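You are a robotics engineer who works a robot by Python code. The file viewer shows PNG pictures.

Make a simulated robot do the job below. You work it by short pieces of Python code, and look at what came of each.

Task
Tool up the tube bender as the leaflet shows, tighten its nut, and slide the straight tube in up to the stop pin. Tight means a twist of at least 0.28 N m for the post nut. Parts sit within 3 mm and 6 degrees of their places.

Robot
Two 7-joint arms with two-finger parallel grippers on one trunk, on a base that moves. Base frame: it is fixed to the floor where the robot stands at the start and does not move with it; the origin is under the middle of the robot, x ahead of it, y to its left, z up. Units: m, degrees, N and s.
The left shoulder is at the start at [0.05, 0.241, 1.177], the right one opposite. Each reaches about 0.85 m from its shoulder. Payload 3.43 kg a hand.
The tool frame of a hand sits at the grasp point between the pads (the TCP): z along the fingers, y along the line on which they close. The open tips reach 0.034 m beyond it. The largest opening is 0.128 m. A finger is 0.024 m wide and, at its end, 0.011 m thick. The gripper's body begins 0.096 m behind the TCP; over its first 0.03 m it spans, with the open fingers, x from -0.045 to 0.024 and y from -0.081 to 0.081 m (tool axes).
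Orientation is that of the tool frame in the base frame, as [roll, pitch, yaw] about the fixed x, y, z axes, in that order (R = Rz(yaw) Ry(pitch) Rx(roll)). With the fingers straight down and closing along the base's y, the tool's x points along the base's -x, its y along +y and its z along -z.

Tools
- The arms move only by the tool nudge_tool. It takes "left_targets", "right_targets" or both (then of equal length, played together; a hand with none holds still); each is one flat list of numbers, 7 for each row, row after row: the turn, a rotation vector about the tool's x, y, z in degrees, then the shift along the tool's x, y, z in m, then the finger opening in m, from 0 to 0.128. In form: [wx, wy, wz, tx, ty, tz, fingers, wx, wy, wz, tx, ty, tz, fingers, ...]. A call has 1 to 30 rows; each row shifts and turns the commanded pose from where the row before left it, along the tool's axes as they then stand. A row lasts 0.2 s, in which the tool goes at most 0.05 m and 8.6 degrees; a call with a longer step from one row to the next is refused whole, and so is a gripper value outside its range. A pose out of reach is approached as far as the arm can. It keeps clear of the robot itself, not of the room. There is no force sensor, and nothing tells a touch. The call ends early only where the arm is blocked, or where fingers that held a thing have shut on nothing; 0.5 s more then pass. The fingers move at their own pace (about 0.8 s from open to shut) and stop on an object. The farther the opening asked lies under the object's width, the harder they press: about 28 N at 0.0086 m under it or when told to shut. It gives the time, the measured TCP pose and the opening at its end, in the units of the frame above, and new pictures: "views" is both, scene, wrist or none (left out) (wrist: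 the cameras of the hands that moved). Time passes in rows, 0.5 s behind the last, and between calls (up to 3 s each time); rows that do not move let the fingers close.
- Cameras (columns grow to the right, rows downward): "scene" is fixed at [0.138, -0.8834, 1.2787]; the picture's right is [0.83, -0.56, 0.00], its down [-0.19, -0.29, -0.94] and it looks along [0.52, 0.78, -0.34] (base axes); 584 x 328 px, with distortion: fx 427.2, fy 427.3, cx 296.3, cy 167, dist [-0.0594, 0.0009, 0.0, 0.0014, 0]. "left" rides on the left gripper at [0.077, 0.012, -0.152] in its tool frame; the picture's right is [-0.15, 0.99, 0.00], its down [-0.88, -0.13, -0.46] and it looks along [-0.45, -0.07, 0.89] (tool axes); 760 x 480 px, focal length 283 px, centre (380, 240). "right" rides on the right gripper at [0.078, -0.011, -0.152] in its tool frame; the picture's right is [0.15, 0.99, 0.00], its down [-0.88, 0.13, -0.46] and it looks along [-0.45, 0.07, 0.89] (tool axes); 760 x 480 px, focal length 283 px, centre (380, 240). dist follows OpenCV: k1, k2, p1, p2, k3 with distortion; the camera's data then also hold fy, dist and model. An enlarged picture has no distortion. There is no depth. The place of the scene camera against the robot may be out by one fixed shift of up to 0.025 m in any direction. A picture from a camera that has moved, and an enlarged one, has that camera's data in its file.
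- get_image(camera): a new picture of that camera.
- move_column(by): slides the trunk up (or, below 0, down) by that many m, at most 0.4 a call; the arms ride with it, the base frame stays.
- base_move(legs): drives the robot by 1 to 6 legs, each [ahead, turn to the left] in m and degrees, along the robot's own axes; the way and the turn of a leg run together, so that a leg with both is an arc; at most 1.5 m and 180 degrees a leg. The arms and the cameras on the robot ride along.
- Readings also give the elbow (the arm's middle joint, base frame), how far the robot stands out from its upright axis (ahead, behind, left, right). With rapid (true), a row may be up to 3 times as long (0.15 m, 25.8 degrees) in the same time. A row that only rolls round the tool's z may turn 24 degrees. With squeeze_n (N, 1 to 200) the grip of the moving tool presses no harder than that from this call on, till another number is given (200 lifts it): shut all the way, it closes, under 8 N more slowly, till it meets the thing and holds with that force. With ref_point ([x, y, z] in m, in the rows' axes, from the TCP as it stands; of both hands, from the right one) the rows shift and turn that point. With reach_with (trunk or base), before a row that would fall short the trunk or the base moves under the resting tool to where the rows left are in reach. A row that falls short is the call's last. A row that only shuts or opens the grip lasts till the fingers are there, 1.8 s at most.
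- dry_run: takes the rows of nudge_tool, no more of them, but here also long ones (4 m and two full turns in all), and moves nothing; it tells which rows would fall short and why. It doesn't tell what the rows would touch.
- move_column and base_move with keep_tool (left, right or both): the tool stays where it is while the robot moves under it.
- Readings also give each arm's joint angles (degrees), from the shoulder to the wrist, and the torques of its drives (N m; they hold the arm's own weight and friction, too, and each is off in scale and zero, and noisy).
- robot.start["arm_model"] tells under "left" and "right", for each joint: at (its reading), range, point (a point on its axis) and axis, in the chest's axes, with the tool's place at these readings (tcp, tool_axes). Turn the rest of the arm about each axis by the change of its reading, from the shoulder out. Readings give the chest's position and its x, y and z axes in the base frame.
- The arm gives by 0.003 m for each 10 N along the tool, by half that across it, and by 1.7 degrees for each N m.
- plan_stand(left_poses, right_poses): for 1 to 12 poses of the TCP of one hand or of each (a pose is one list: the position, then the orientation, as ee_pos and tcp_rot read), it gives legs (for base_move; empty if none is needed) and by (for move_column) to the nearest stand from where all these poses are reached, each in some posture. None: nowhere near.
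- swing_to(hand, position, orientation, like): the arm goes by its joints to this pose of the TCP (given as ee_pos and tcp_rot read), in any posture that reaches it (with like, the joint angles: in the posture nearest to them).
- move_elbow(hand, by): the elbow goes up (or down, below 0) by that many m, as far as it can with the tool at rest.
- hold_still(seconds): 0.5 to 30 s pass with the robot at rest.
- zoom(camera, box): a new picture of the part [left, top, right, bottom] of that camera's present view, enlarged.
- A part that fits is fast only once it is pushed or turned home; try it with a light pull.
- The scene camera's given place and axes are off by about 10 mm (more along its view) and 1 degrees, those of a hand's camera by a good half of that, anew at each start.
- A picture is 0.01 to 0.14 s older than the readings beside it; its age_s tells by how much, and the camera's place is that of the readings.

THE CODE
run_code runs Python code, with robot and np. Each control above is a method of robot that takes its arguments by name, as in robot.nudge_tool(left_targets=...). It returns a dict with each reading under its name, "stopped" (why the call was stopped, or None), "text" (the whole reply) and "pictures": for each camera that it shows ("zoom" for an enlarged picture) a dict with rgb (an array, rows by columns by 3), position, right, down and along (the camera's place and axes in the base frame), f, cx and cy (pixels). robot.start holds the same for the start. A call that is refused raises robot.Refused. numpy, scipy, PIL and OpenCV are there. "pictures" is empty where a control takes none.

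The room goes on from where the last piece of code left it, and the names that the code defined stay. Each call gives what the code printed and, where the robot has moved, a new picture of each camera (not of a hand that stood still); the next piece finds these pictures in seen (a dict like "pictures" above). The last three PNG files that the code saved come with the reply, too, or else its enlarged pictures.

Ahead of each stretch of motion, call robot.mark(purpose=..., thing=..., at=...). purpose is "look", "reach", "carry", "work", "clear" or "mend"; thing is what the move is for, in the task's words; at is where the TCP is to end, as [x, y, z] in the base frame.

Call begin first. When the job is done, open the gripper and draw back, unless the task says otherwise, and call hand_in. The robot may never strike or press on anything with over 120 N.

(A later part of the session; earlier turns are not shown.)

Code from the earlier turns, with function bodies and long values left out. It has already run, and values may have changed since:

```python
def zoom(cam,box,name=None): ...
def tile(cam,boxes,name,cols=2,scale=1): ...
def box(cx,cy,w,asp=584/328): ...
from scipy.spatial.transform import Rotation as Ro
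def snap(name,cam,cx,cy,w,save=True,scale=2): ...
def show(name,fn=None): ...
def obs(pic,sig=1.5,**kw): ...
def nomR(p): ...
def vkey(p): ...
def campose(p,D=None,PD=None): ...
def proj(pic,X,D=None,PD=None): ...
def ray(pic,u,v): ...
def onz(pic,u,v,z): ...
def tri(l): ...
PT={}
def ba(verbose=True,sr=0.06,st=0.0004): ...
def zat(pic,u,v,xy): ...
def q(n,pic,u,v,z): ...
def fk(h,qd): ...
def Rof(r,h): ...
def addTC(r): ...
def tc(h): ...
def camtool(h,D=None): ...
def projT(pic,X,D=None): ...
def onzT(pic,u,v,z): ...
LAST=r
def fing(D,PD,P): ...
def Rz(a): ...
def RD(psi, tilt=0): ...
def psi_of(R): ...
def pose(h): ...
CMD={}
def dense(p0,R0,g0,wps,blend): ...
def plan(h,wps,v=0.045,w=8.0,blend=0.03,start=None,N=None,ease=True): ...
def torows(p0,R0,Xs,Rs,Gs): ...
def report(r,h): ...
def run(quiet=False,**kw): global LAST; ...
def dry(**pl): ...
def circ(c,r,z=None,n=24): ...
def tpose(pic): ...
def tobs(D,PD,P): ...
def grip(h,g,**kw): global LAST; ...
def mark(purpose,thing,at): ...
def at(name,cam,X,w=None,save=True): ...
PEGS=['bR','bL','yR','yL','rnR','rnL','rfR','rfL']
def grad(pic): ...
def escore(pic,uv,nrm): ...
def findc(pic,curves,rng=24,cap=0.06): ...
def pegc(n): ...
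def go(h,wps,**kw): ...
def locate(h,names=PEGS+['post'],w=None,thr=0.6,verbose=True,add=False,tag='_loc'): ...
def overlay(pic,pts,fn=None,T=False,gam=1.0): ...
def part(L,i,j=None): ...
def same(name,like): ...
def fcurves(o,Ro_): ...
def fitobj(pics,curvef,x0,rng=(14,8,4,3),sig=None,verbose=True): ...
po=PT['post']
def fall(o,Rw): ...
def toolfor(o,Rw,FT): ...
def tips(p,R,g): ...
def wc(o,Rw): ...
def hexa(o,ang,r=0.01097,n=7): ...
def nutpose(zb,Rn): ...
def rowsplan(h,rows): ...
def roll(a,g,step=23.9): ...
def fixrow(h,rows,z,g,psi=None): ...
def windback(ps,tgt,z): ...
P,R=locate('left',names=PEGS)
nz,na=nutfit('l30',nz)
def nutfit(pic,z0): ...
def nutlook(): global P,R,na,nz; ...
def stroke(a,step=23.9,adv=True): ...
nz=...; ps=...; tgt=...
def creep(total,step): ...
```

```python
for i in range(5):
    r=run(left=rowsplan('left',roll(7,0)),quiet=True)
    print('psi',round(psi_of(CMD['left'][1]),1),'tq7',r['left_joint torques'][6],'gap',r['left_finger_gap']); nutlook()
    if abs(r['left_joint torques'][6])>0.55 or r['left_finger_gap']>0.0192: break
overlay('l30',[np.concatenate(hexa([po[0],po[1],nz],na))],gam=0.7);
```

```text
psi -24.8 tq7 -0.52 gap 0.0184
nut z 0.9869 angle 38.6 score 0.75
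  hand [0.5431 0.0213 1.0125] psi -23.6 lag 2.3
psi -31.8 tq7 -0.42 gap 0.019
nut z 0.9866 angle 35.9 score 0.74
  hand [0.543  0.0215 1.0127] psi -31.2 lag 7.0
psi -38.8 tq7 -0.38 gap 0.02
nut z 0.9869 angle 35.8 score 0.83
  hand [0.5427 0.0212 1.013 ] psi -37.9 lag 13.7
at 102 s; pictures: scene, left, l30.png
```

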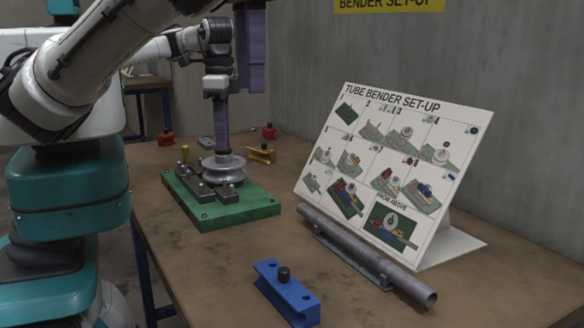

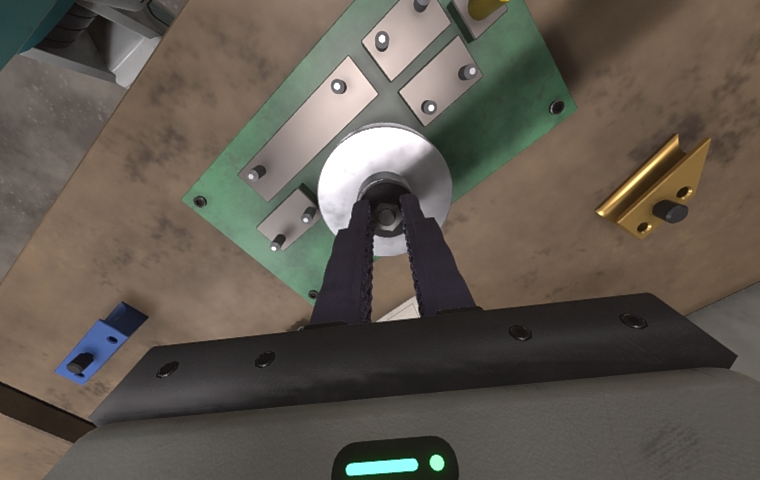

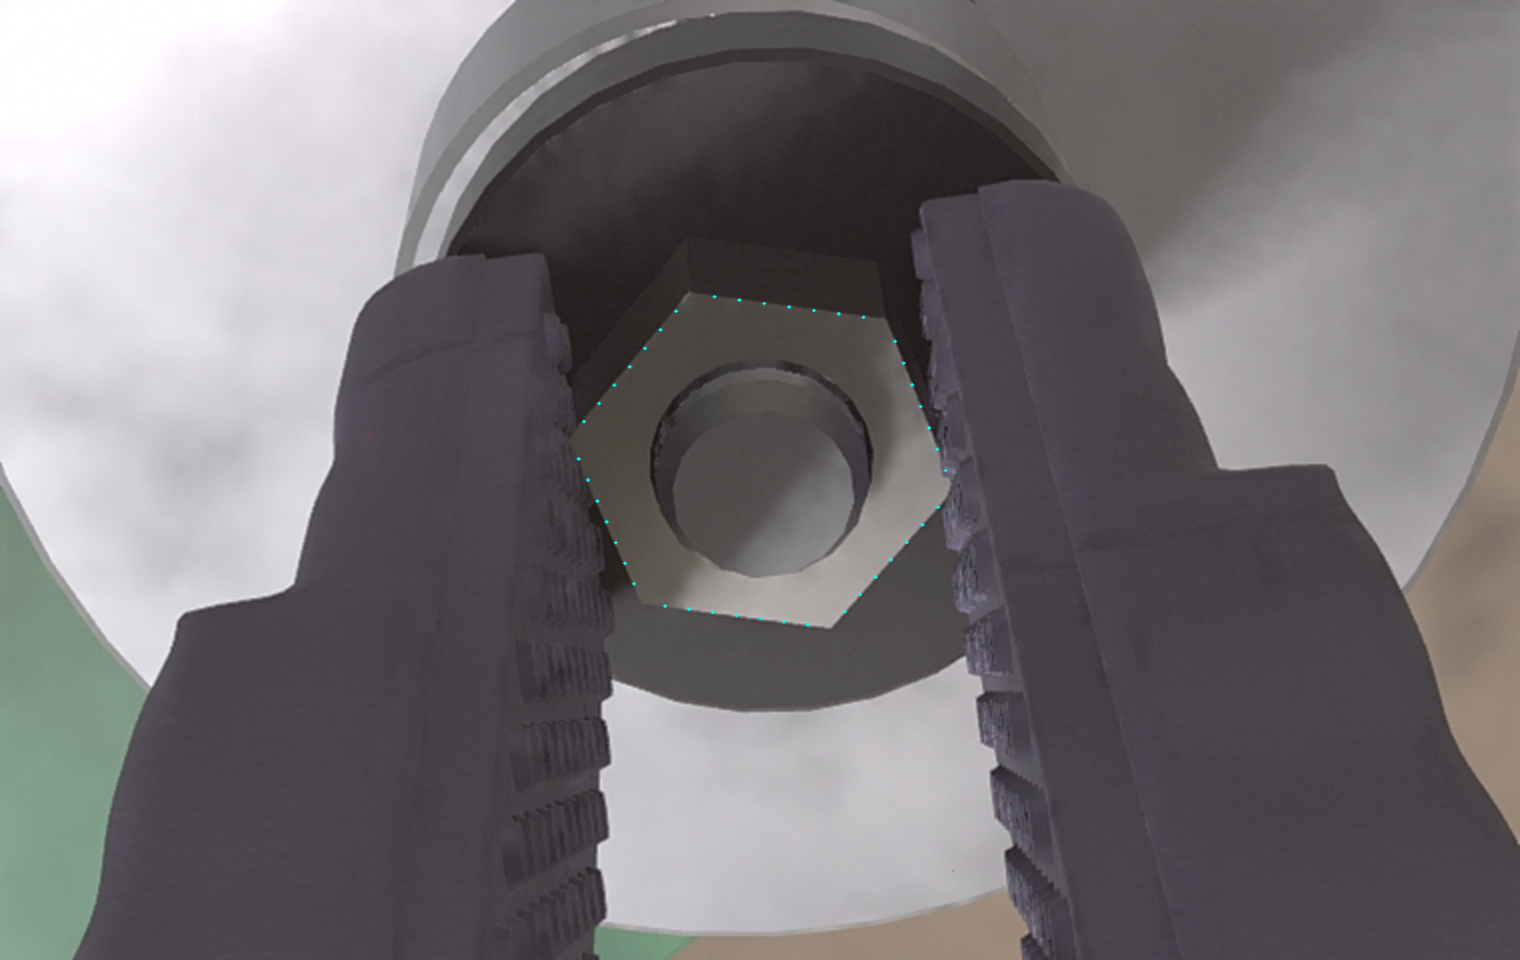

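```python
mark('clear','post nut',[po[0],po[1],1.05]); grip('left',0.038); nutlook(); CMD['left']=(P,R)
def ang(a,b): d=PT[b]-PT[a]; return np.degrees(np.arctan2(d[1],d[0]))
print('yellow',ang('ya','yb'),ang('yR','yL'),'red1',ang('r1a','r1b'),'red2',ang('r2a','r2b'),ang('rnR','rnL'),'blue',ang('ba_','bb'),ang('bR','bL'))
k=PT['ky']; ZD=PT['ya'][2]; print(k,ZD)
psY=12.0; mark('reach','yellow die',[k[0],k[1],ZD+0.0375])
L=go('left',[([P[0],P[1],1.035],R),([P[0]+0.02,P[1]+0.015,1.052],RD(-33)),([k[0],k[1],1.0],RD(psY-3)),([k[0],k[1],0.965],RD(psY))],blend=0.025); dry(left=L)
run(left=L)
at('l31','left',k,300); p,R=pose('left')
overlay('l31',[circ(k,0.008),circ(PT['ya'],0.007),circ(PT['yb'],0.007),PT['ytip']]);
at('s17','scene',k); overlay('s17',tips(p,R,LAST['left_finger_gap']));
```

```text
left t 103.2 pos [0.5429 0.0204 1.0132] psi -38.94 err mm [ 0.18 -1.26  0.53] deg [ 0.03 -0.22 -0.16] | read [0.5419, 0.0217, 1.013] gap 0.0381 
   q [96.4, 36.8, -82.6, 120.1, -79.9, 97.1, -122.6] tq [11.78, -0.36, 5.28, -1.51, 0.06, 0.15, -0.05] elb [0.5557, 0.3192, 1.2085] chest [0.1674, -0.0172, 1.178]
nut z 0.9869 angle 36.0 score 0.89
  hand [0.5426 0.0213 1.0141] psi -38.9 lag 14.9
yellow 102.04150438539718 85.05688755535013 red1 34.45982445585601 red2 79.76424733202523 85.12663997976894 blue 86.3267757494397 85.13472467449755
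[0.7567 0.1932 0.92  ] 0.8983335778581166
every row is in reach [9]
left t 105.4 pos [0.7574 0.1937 0.9646] psi 12.07 err mm [ 0.69  0.58 -0.39] deg [0.22 0.08 0.07] | read [0.7554, 0.1948, 0.9636] gap 0.0381 
   q [91.6, 50.3, -88.5, 81.2, -89.5, 93.0, -124.9] tq [14.12, 0.56, 5.76, -0.18, -0.01, 0.03, 0.03] elb [0.5254, 0.38, 1.1832] chest [0.1675, -0.0172, 1.1781]
at 105 s; pictures: scene, left, l31.png, s17.png
```

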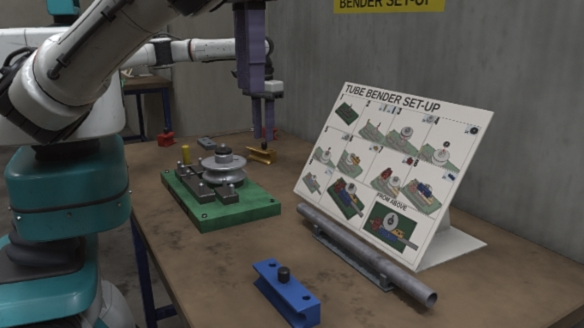

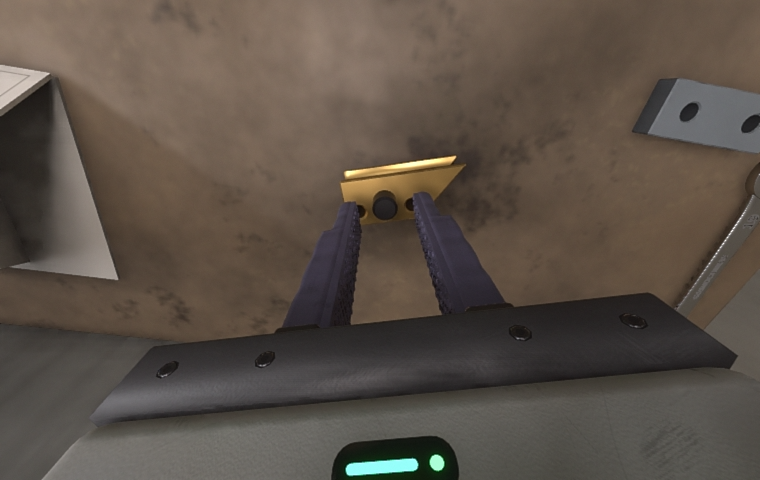

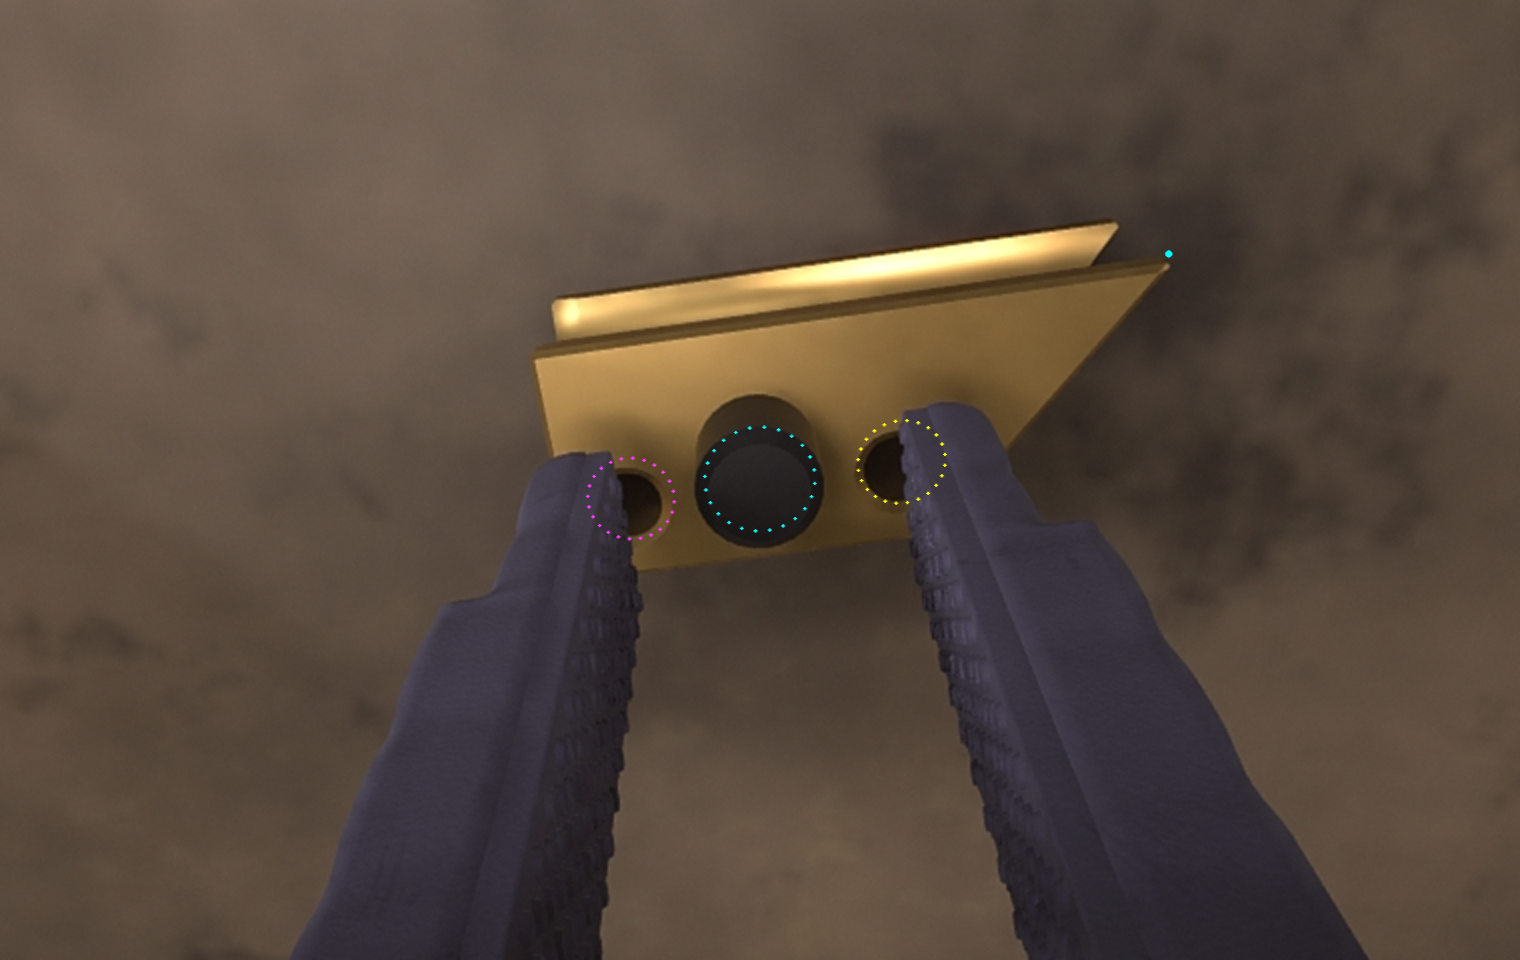

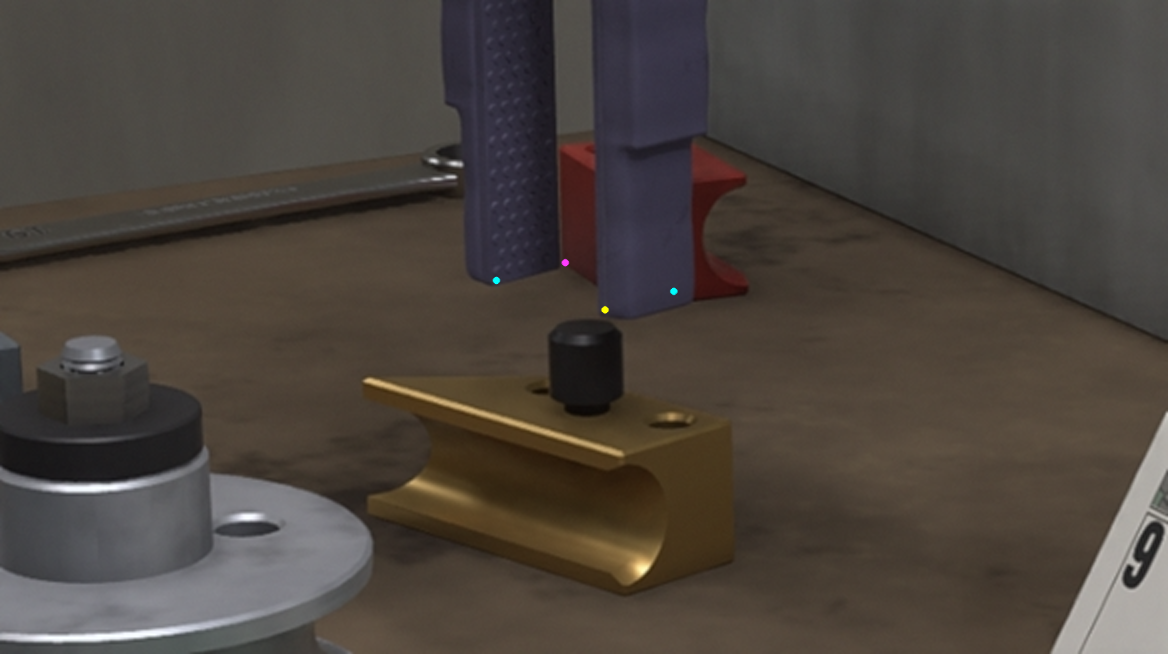

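```python
def frame(a,b): return (PT[a]+PT[b])/2,Rz(ang(a,b)-90)
oY,RY=frame('ya','yb')
print('knob',RY.T@(k-oY))
for uv in [(958,532),(1031,649),(1283,533),(1390,328)]: print(RY.T@(onz('l4',*uv,ZD)-oY))
d=k-onz('l31',760,491,k[2]+0.0008)+[0,0,0]; CMD['left']=(p+d,R); print(CMD['left'][0])
run(left=go('left',[([k[0],k[1],ZD+0.0375],RD(psY),0.034)],v=0.015)); grip('left',0.0)
at('l32','left',k+[-0.01,0.015,-0.02],200)
```

```text
knob [-0.0084 -0.0004  0.0217]
[-0.0268 -0.0321  0.    ]
[ 0.0112 -0.0319  0.    ]
[0.0107 0.0269 0.    ]
[-0.0272  0.0646  0.    ]
[0.756  0.1936 0.9638]
left t 106.4 pos [0.7564 0.1937 0.9356] psi 12.16 err mm [-0.25  0.51 -0.19] deg [-0.   -0.32  0.16] | read [0.7566, 0.1949, 0.9352] gap 0.034 
   q [88.7, 50.6, -89.2, 81.6, -91.0, 89.5, -124.8] tq [13.61, 0.93, 5.98, -0.1, 0.07, 0.07, 0.01] elb [0.5238, 0.3847, 1.1728] chest [0.1673, -0.0171, 1.1781]
left t 107.2 pos [0.7566 0.1934 0.9357] psi 12.15 err mm [-0.12  0.29 -0.17] deg [ 0.03 -0.33  0.15] | read [0.7567, 0.1947, 0.9352] gap 0.0185 
   q [88.7, 50.6, -89.2, 81.6, -91.0, 89.5, -124.8] tq [13.88, 1.02, 5.78, -0.15, 0.02, 0.06, 0.02] elb [0.5238, 0.3847, 1.1728] chest [0.1674, -0.0172, 1.1781]
at 107 s; pictures: scene, left, l32.png
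```

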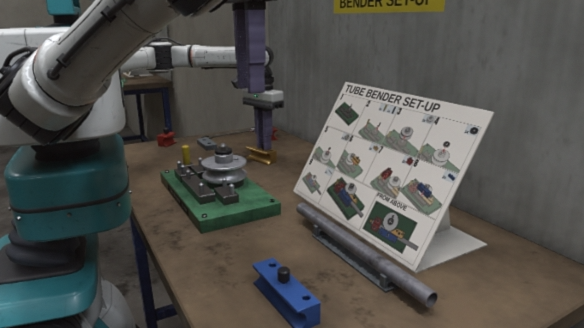

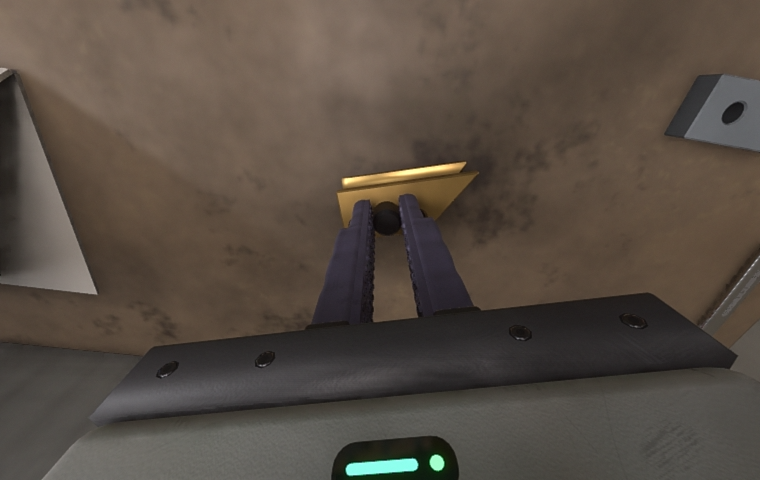

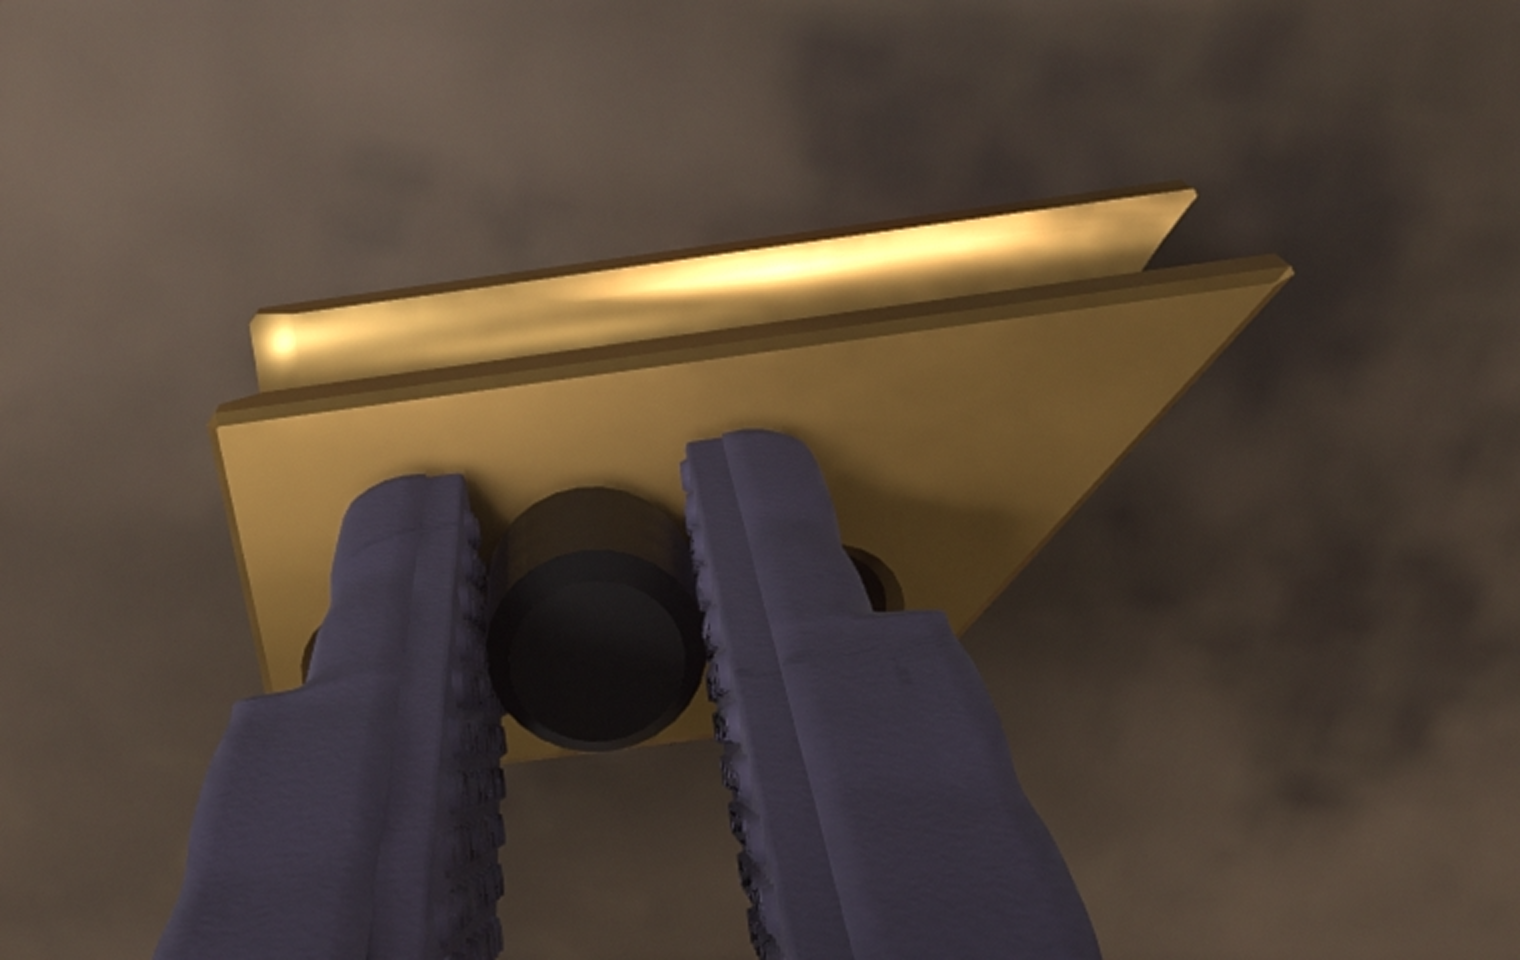

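```python
def seg(a,b,n=14,t0=0.05,t1=0.95): a=np.array(a,float);b=np.array(b,float); return a+np.linspace(t0,t1,n)[:,None]*(b-a)
p,R=tpose('l32'); dz=p[2]-0.9355
e0=onz('l32',217,426,ZD+dz); e1=onz('l32',1280,282,ZD+dz); kk=onz('l32',598,664,ZD+0.022+dz)
a=np.degrees(np.arctan2(*(e1-e0)[1::-1]))-90; Rw=Rz(a); o=kk-Rw@np.array([-0.0084,-0.0004,0.022]); print(a,o,oY,Rw.T@(e0-o),Rw.T@(e1-o))
DT=(R.T@(o-p),R.T@Rw)
MY=[circ([-0.0084,-0.0004,0.022],0.0075,n=30),seg(Rw.T@(e0-o),Rw.T@(e1-o),30),circ([0,-0.022,0],0.007),circ([0,0.022,0],0.007),seg([-0.0275,-0.0325,-0.037],[-0.0275,0.064,-0.037],30),seg([-0.0275,-0.0328,-0.037],[0.011,-0.0328,-0.037],12),seg([-0.0275,-0.032,0],[0.011,-0.032,0],12)]
def place(M,o,Rw): return [o+X@Rw.T for X in M]
overlay('l32',place(MY,o,Rw),gam=0.7)
oT,RT=frame('yR','yL'); RT=Rz(-4.87)
pe,Re=toolfor([oT[0],oT[1],0.956+0.038],RT,DT); p,R=CMD['left']
mark('carry','yellow die',pe-[0,0,0.046])
L=go('left',[(p+[0,0,0.03],R),([0.68,0.11,1.085],Rz(-6)@R),([pe[0],pe[1],1.09],Re),(pe,Re)],v=0.04,blend=0.035); dry(left=L); run(left=L)
P,R=locate('left'); locate('right'); o=P+R@DT[0]; Rw=R@DT[1]; print(o-oT,Ro.from_matrix(Rw).as_euler('xyz',degrees=True))
same('l33','l32');at('s18','scene',o-[0,0,0.025]);at('r18','right',o-[0,0,0.025],160)
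for k_ in('l33','s18','r18'): overlay(k_,place(MY,o,Rw),gam=0.7)
```

```text
11.988755191117406 [0.765  0.1957 0.8985] [0.7649 0.1953 0.8983] [-0.0267 -0.0323  0.    ] [-0.0267  0.0631  0.    ]
every row is in reach [14]
left t 110.4 pos [ 0.4984 -0.0663  1.033 ] psi -4.52 err mm [-0.6   1.26  1.83] deg [-0.2   0.02  0.19] | read [0.5002, -0.067, 1.0323] gap 0.0185 
   q [104.9, 19.1, -87.0, 113.6, -74.4, 91.3, -77.5] tq [13.86, 0.95, 7.11, -2.65, 0.1, 0.23, 0.01] elb [0.5672, 0.2265, 1.2546] chest [0.1677, -0.0173, 1.1775]
located by [('bR', 0.4), ('bL', 0.1), ('rnR', 0.3), ('rnL', 0.2), ('rfR', 0.8), ('rfL', 0.3)] 
  pos [ 0.4991 -0.0663  1.0325] psi -4.62 zaxis [ 0.0055 -0.005  -1.    ] vs cmd mm [0.07 1.22 1.36] deg [-0.22  0.01  0.09]
located by [('bR', 0.2), ('bL', 0.1), ('yR', 0.7), ('rnR', 0.0), ('rnL', 0.0), ('rfR', 0.9), ('rfL', 0.6)] 
  pos [ 0.4511 -0.2921  1.1993] psi -11.84 zaxis [-0.0003  0.0013 -1.    ] vs cmd mm [ 1.1  -2.05 -0.74] deg [0.07 0.02 0.16]
[0.0001 0.0011 0.0631] [-0.2234 -0.005  -4.7804]
at 110 s; pictures: scene, left, l33.png, s18.png, r18.png
```

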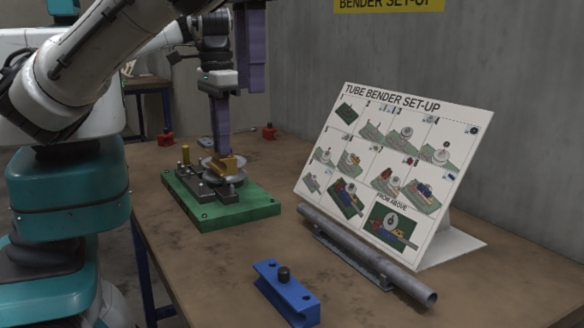

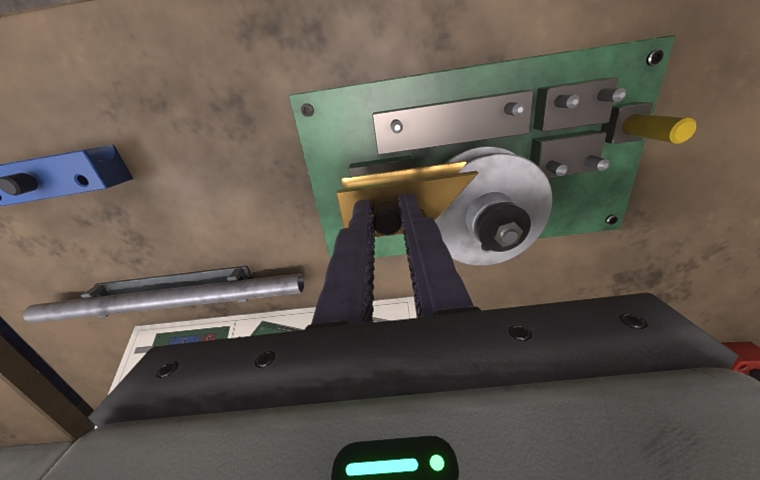

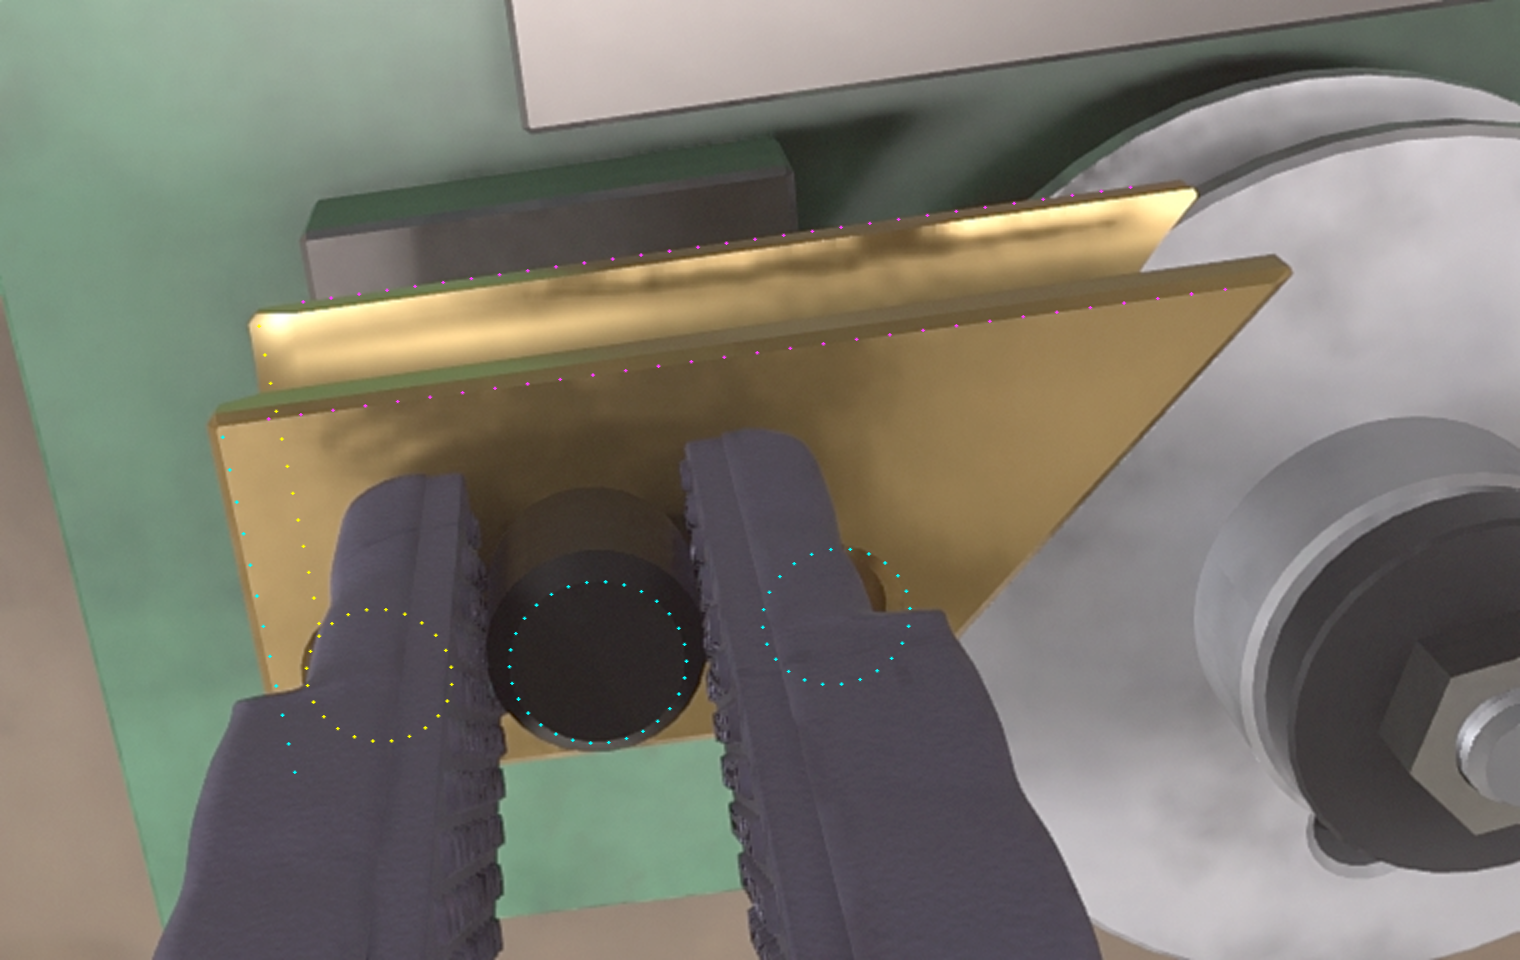

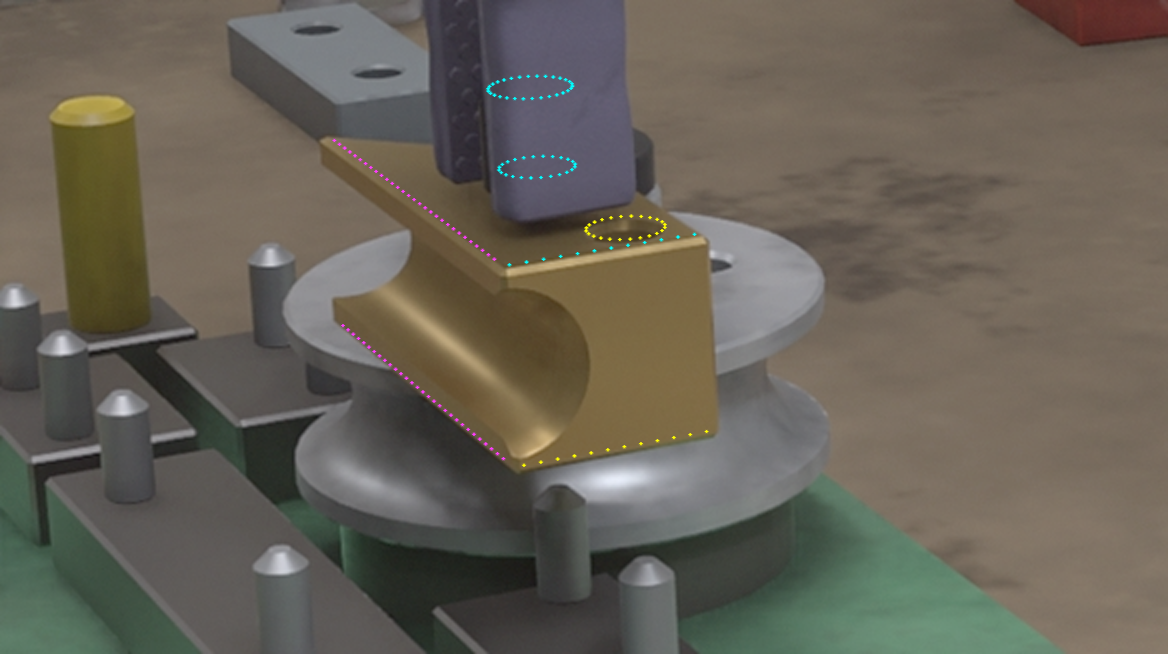

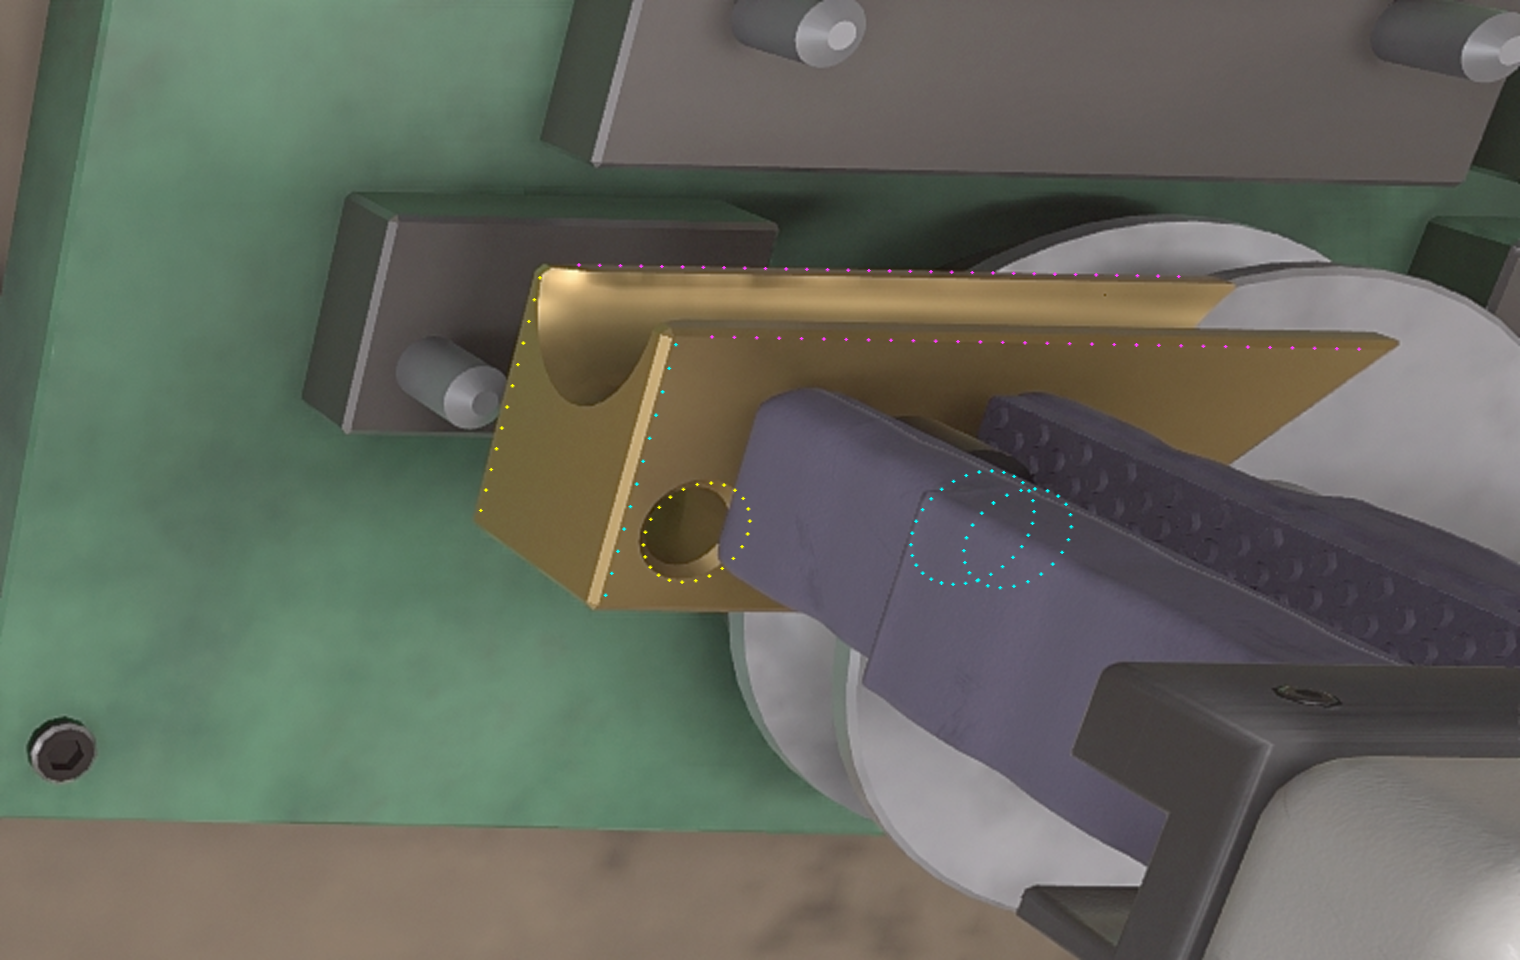

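```python
CMD['left']=(P,R); c=oT+[0,0.0003,0]
run(left=go('left',[toolfor([c[0],c[1],0.989],RT,DT),toolfor([c[0],c[1],0.9468],RT,DT)],v=0.009,blend=0.002))
P,R=locate('left'); o=P+R@DT[0]; Rw=R@DT[1]; print(o,o-oT,Ro.from_matrix(Rw).as_euler('xyz',degrees=True))
at('s18','scene',o-[0,0,0.015]); overlay('s18',place(MY,np.array([oT[0],oT[1],0.9482]),RT),gam=0.7);
```

```text
left t 112.0 pos [ 0.4981 -0.0674  0.9857] psi -4.57 err mm [-0.93 -0.19  1.75] deg [ 0.03 -0.05  0.14] | read [0.4989, -0.0669, 0.9857] gap 0.0185 
   q [100.3, 18.6, -91.3, 115.2, -80.7, 87.7, -76.3] tq [11.23, 0.25, 6.12, -1.38, -0.19, -0.76, -0.06] elb [0.575, 0.2245, 1.2309] chest [0.1676, -0.017, 1.1776]
located by [('bR', 0.3), ('bL', 0.3), ('rnR', 0.2), ('rnL', 0.5), ('rfR', 0.6), ('rfL', 0.6)] 
  pos [ 0.4994 -0.0677  0.9858] psi -4.61 zaxis [ 0.0063 -0.0012 -1.    ] vs cmd mm [ 0.35 -0.49  1.85] deg [-0.   -0.03  0.1 ]
[ 0.5081 -0.0679  0.9487] [ 0.0004 -0.0002  0.0164] [-0.001  -0.0324 -4.7697]
at 112 s; pictures: scene, left, s18.png
```

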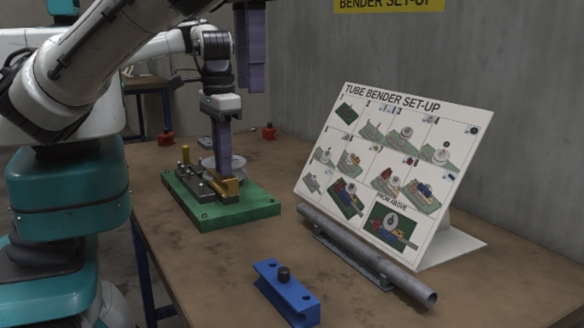

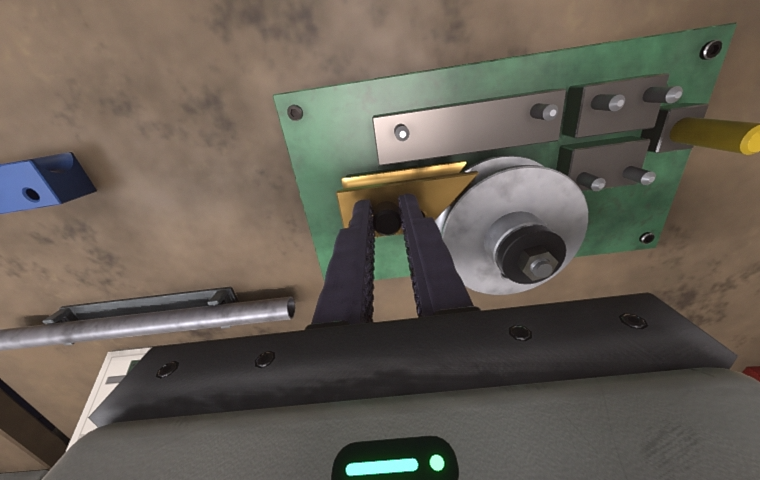

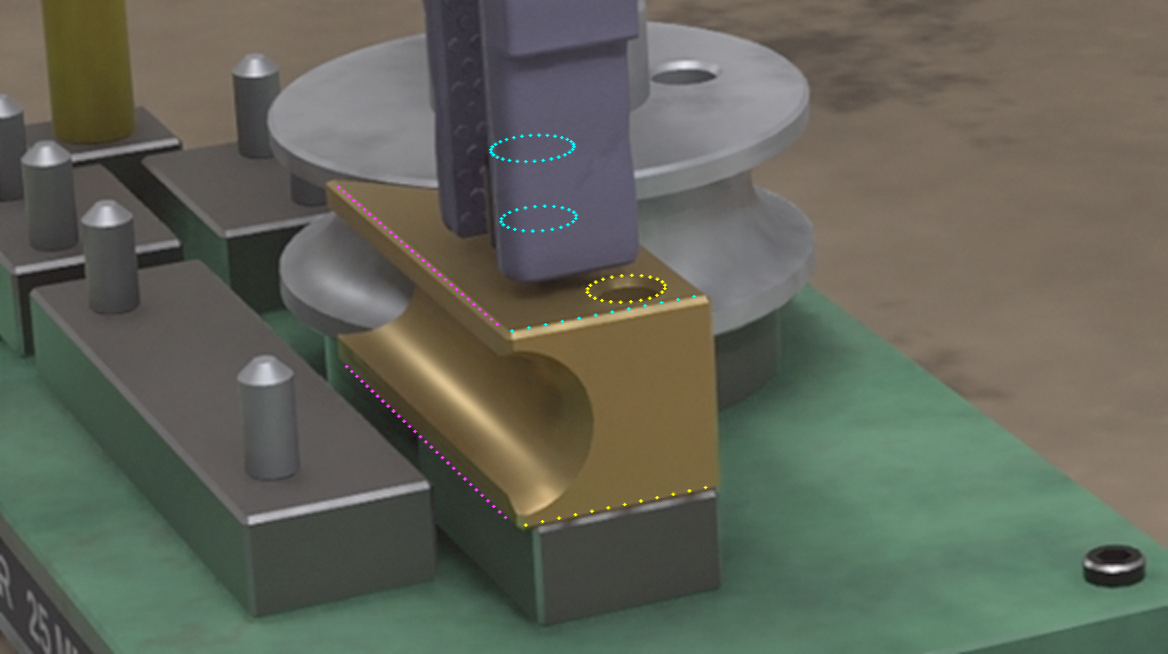

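```python
mark('clear','yellow die',[P[0],P[1],1.05]); grip('left',0.038)
CMD['left']=locate('left'); P,R=CMD['left']
k=PT['k2']; R2=RD(18,20); g2=np.array([k[0],k[1],ZD+0.0135])-R2@np.array([0,0,0.027]); print(k,g2,[t[2]-ZD for t in tips(g2,R2,0.02)])
mark('reach','red die',g2)
L=go('left',[([P[0],P[1],1.01],R),([P[0]+0.003,P[1]+0.005,1.062],R),([0.6,0.05,1.058],RD(0,3)),(g2+[-0.01,-0.01,0.07],R2),(g2+[0,0,0.028],R2)],blend=0.03); dry(left=L); run(left=L)
at('l34','left',k-[0,0,0.02],253); p,R=pose('left')
overlay('l34',[circ(k,0.0075),circ(PT['r2a'],0.007),circ(PT['r2b'],0.007)],gam=0.7);
at('s17','scene',k); overlay('s17',tips(p,R,LAST['left_finger_gap']));
```

```text
left t 112.8 pos [ 0.4993 -0.0699  0.9839] psi -4.61 err mm [ 0.24 -2.71 -0.03] deg [-0.07 -0.04  0.09] | read [0.4989, -0.0684, 0.9839] gap 0.0378 
   q [100.1, 18.4, -91.5, 115.2, -81.0, 87.5, -76.2] tq [11.7, 0.78, 5.47, -1.05, 0.01, 0.06, 0.05] elb [0.5747, 0.2232, 1.2302] chest [0.1674, -0.0171, 1.1775]
located by [('bR', 0.3), ('bL', 0.3), ('rnR', 0.4), ('rnL', 0.3), ('rfR', 0.4), ('rfL', 0.4)] 
  pos [ 0.4989 -0.0689  0.9839] psi -4.61 zaxis [ 0.0053 -0.0022 -1.    ] vs cmd mm [-0.12 -1.69 -0.08] deg [-0.06  0.02  0.1 ]
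[0.9095 0.4113 0.92  ] [0.9008 0.4084 0.9372] [np.float64(0.010957989345741437), np.float64(0.010957989345741437), np.float64(0.002886313963255671), np.float64(0.002886313963255671)]
every row is in reach [18]
left t 116.8 pos [0.9034 0.4062 0.9672] psi 17.77 err mm [ 2.68 -2.25  1.96] deg [-0.01 -0.05 -0.23] | read [0.9037, 0.4059, 0.9665] gap 0.0378 
   q [91.3, 49.8, -90.1, 41.4, -97.6, 72.5, -157.5] tq [14.73, 0.49, 3.89, -0.1, -0.19, -0.3, 0.03] elb [0.5257, 0.3813, 1.1827] chest [0.1675, -0.0172, 1.1776]
at 117 s; pictures: scene, left, l34.png, s17.png
```

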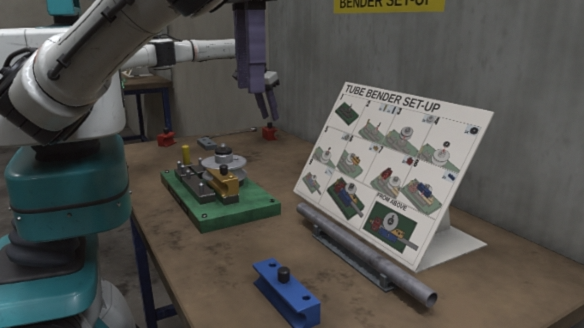

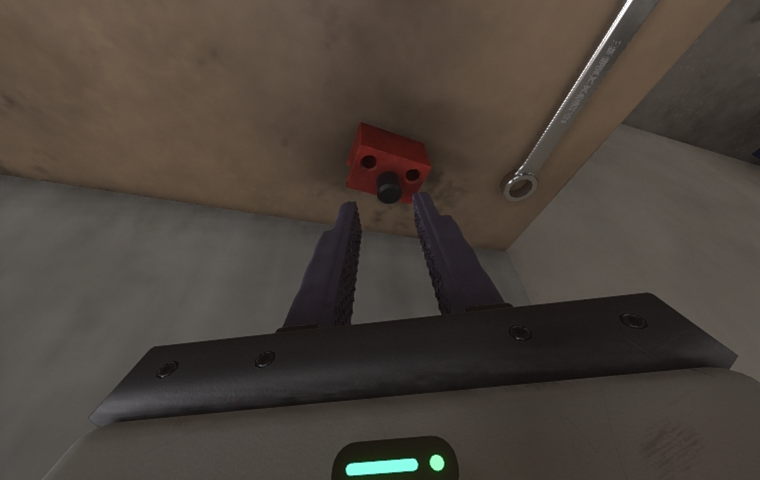

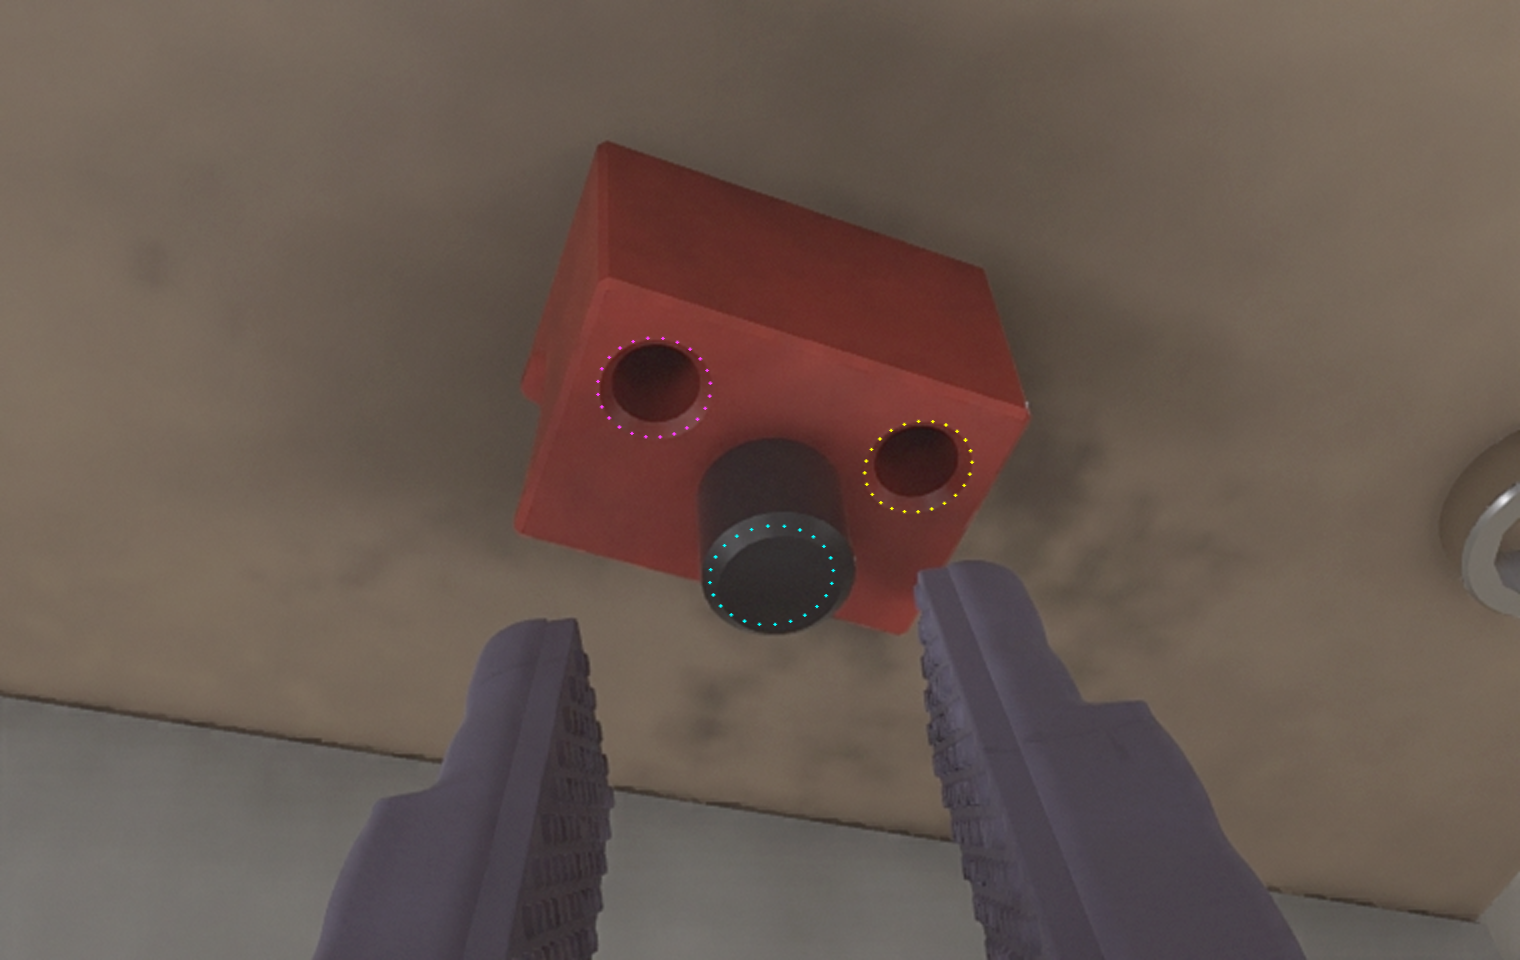

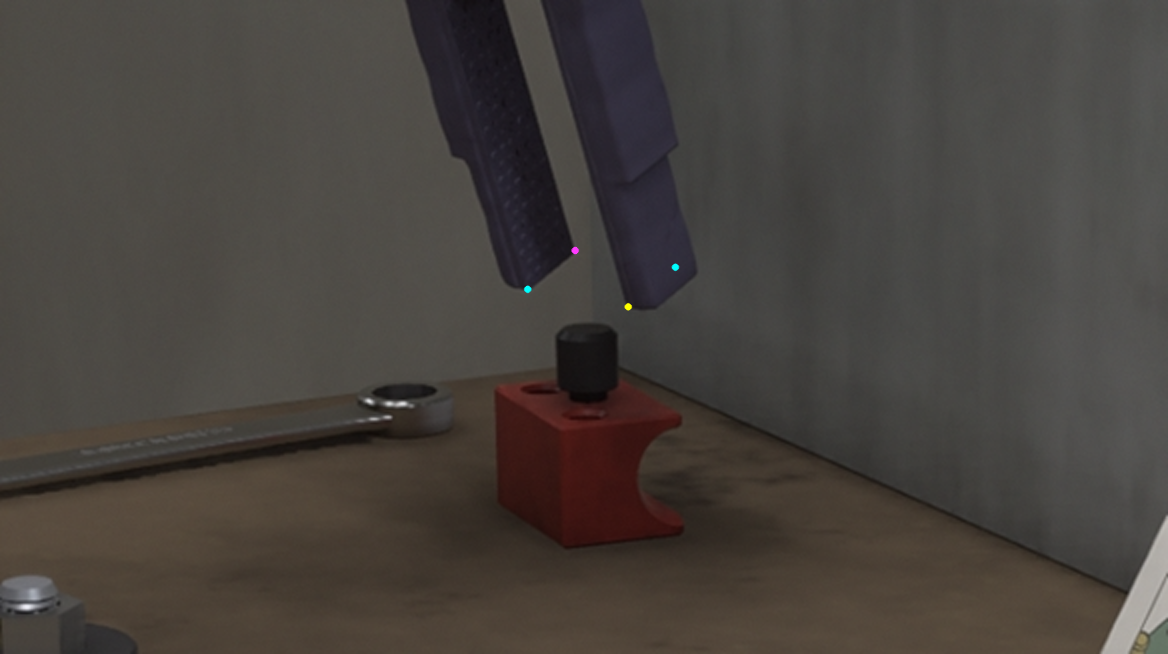

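```python
kk=onz('l34',779,585,ZD+0.022); ha=onz('l34',656,390,ZD); hb=onz('l34',917,468,ZD)
C=[onz('l34',*uv,ZD) for uv in [(609,286),(1024,419),(901,633),(521,531)]]
aa=[np.degrees(np.arctan2(*(b-a)[1::-1]))-90 for a,b in[(ha,hb),(C[0],C[1]),(C[3],C[2])]]; print(aa,np.linalg.norm(hb-ha))
oR=(ha+hb)/2; Rw=Rz(np.mean(aa)); print(Rw.T@(kk-oR),[Rw.T@(c-oR) for c in C])
CMD['left']=(p,R); g2=np.array([kk[0],kk[1],ZD+0.0135])-R2@np.array([0,0,0.027])
run(left=go('left',[(g2+[0,0,0.018],R2,0.036),(g2,R2,0.034)],v=0.014,blend=0.005)); grip('left',0.0)
at('l35','left',kk-[0,0,0.025],160); overlay('l35',[],gam=0.6);
at('s17','scene',k); p,R=pose('left'); overlay('s17',tips(p,R,LAST['left_finger_gap']));
```

```text
[np.float64(-10.2746538182286), np.float64(-10.581176620953556), np.float64(-10.384089254823095)] 0.03593308515998638
[ 0.0079 -0.0001  0.022 ] [array([-0.0113, -0.0278,  0.    ]), array([-0.0112,  0.0278,  0.    ]), array([0.0259, 0.0279, 0.    ]), array([ 0.0259, -0.0279,  0.    ])]
left t 117.9 pos [0.9023 0.4091 0.9372] psi 17.78 err mm [ 0.65 -0.36  0.03] deg [-0.03 -0.23 -0.22] | read [0.9033, 0.4092, 0.9363] gap 0.0347 
   q [87.9, 50.2, -90.0, 41.5, -97.2, 69.1, -157.4] tq [14.61, 0.35, 4.17, -0.63, -0.12, -0.25, 0.01] elb [0.5232, 0.3811, 1.1714] chest [0.1674, -0.0172, 1.1776]
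left t 118.7 pos [0.9026 0.4103 0.9367] psi 17.71 err mm [ 0.92  0.81 -0.48] deg [ 0.12 -0.15 -0.29] | read [0.9, 0.411, 0.9369] gap 0.0182 
   q [87.9, 50.4, -90.1, 41.7, -97.3, 69.1, -157.3] tq [14.8, 0.58, 4.13, -0.26, -0.1, -0.32, 0.01] elb [0.5245, 0.3818, 1.1702] chest [0.1674, -0.0172, 1.1776]
at 119 s; pictures: scene, left, l35.png, s17.png
```

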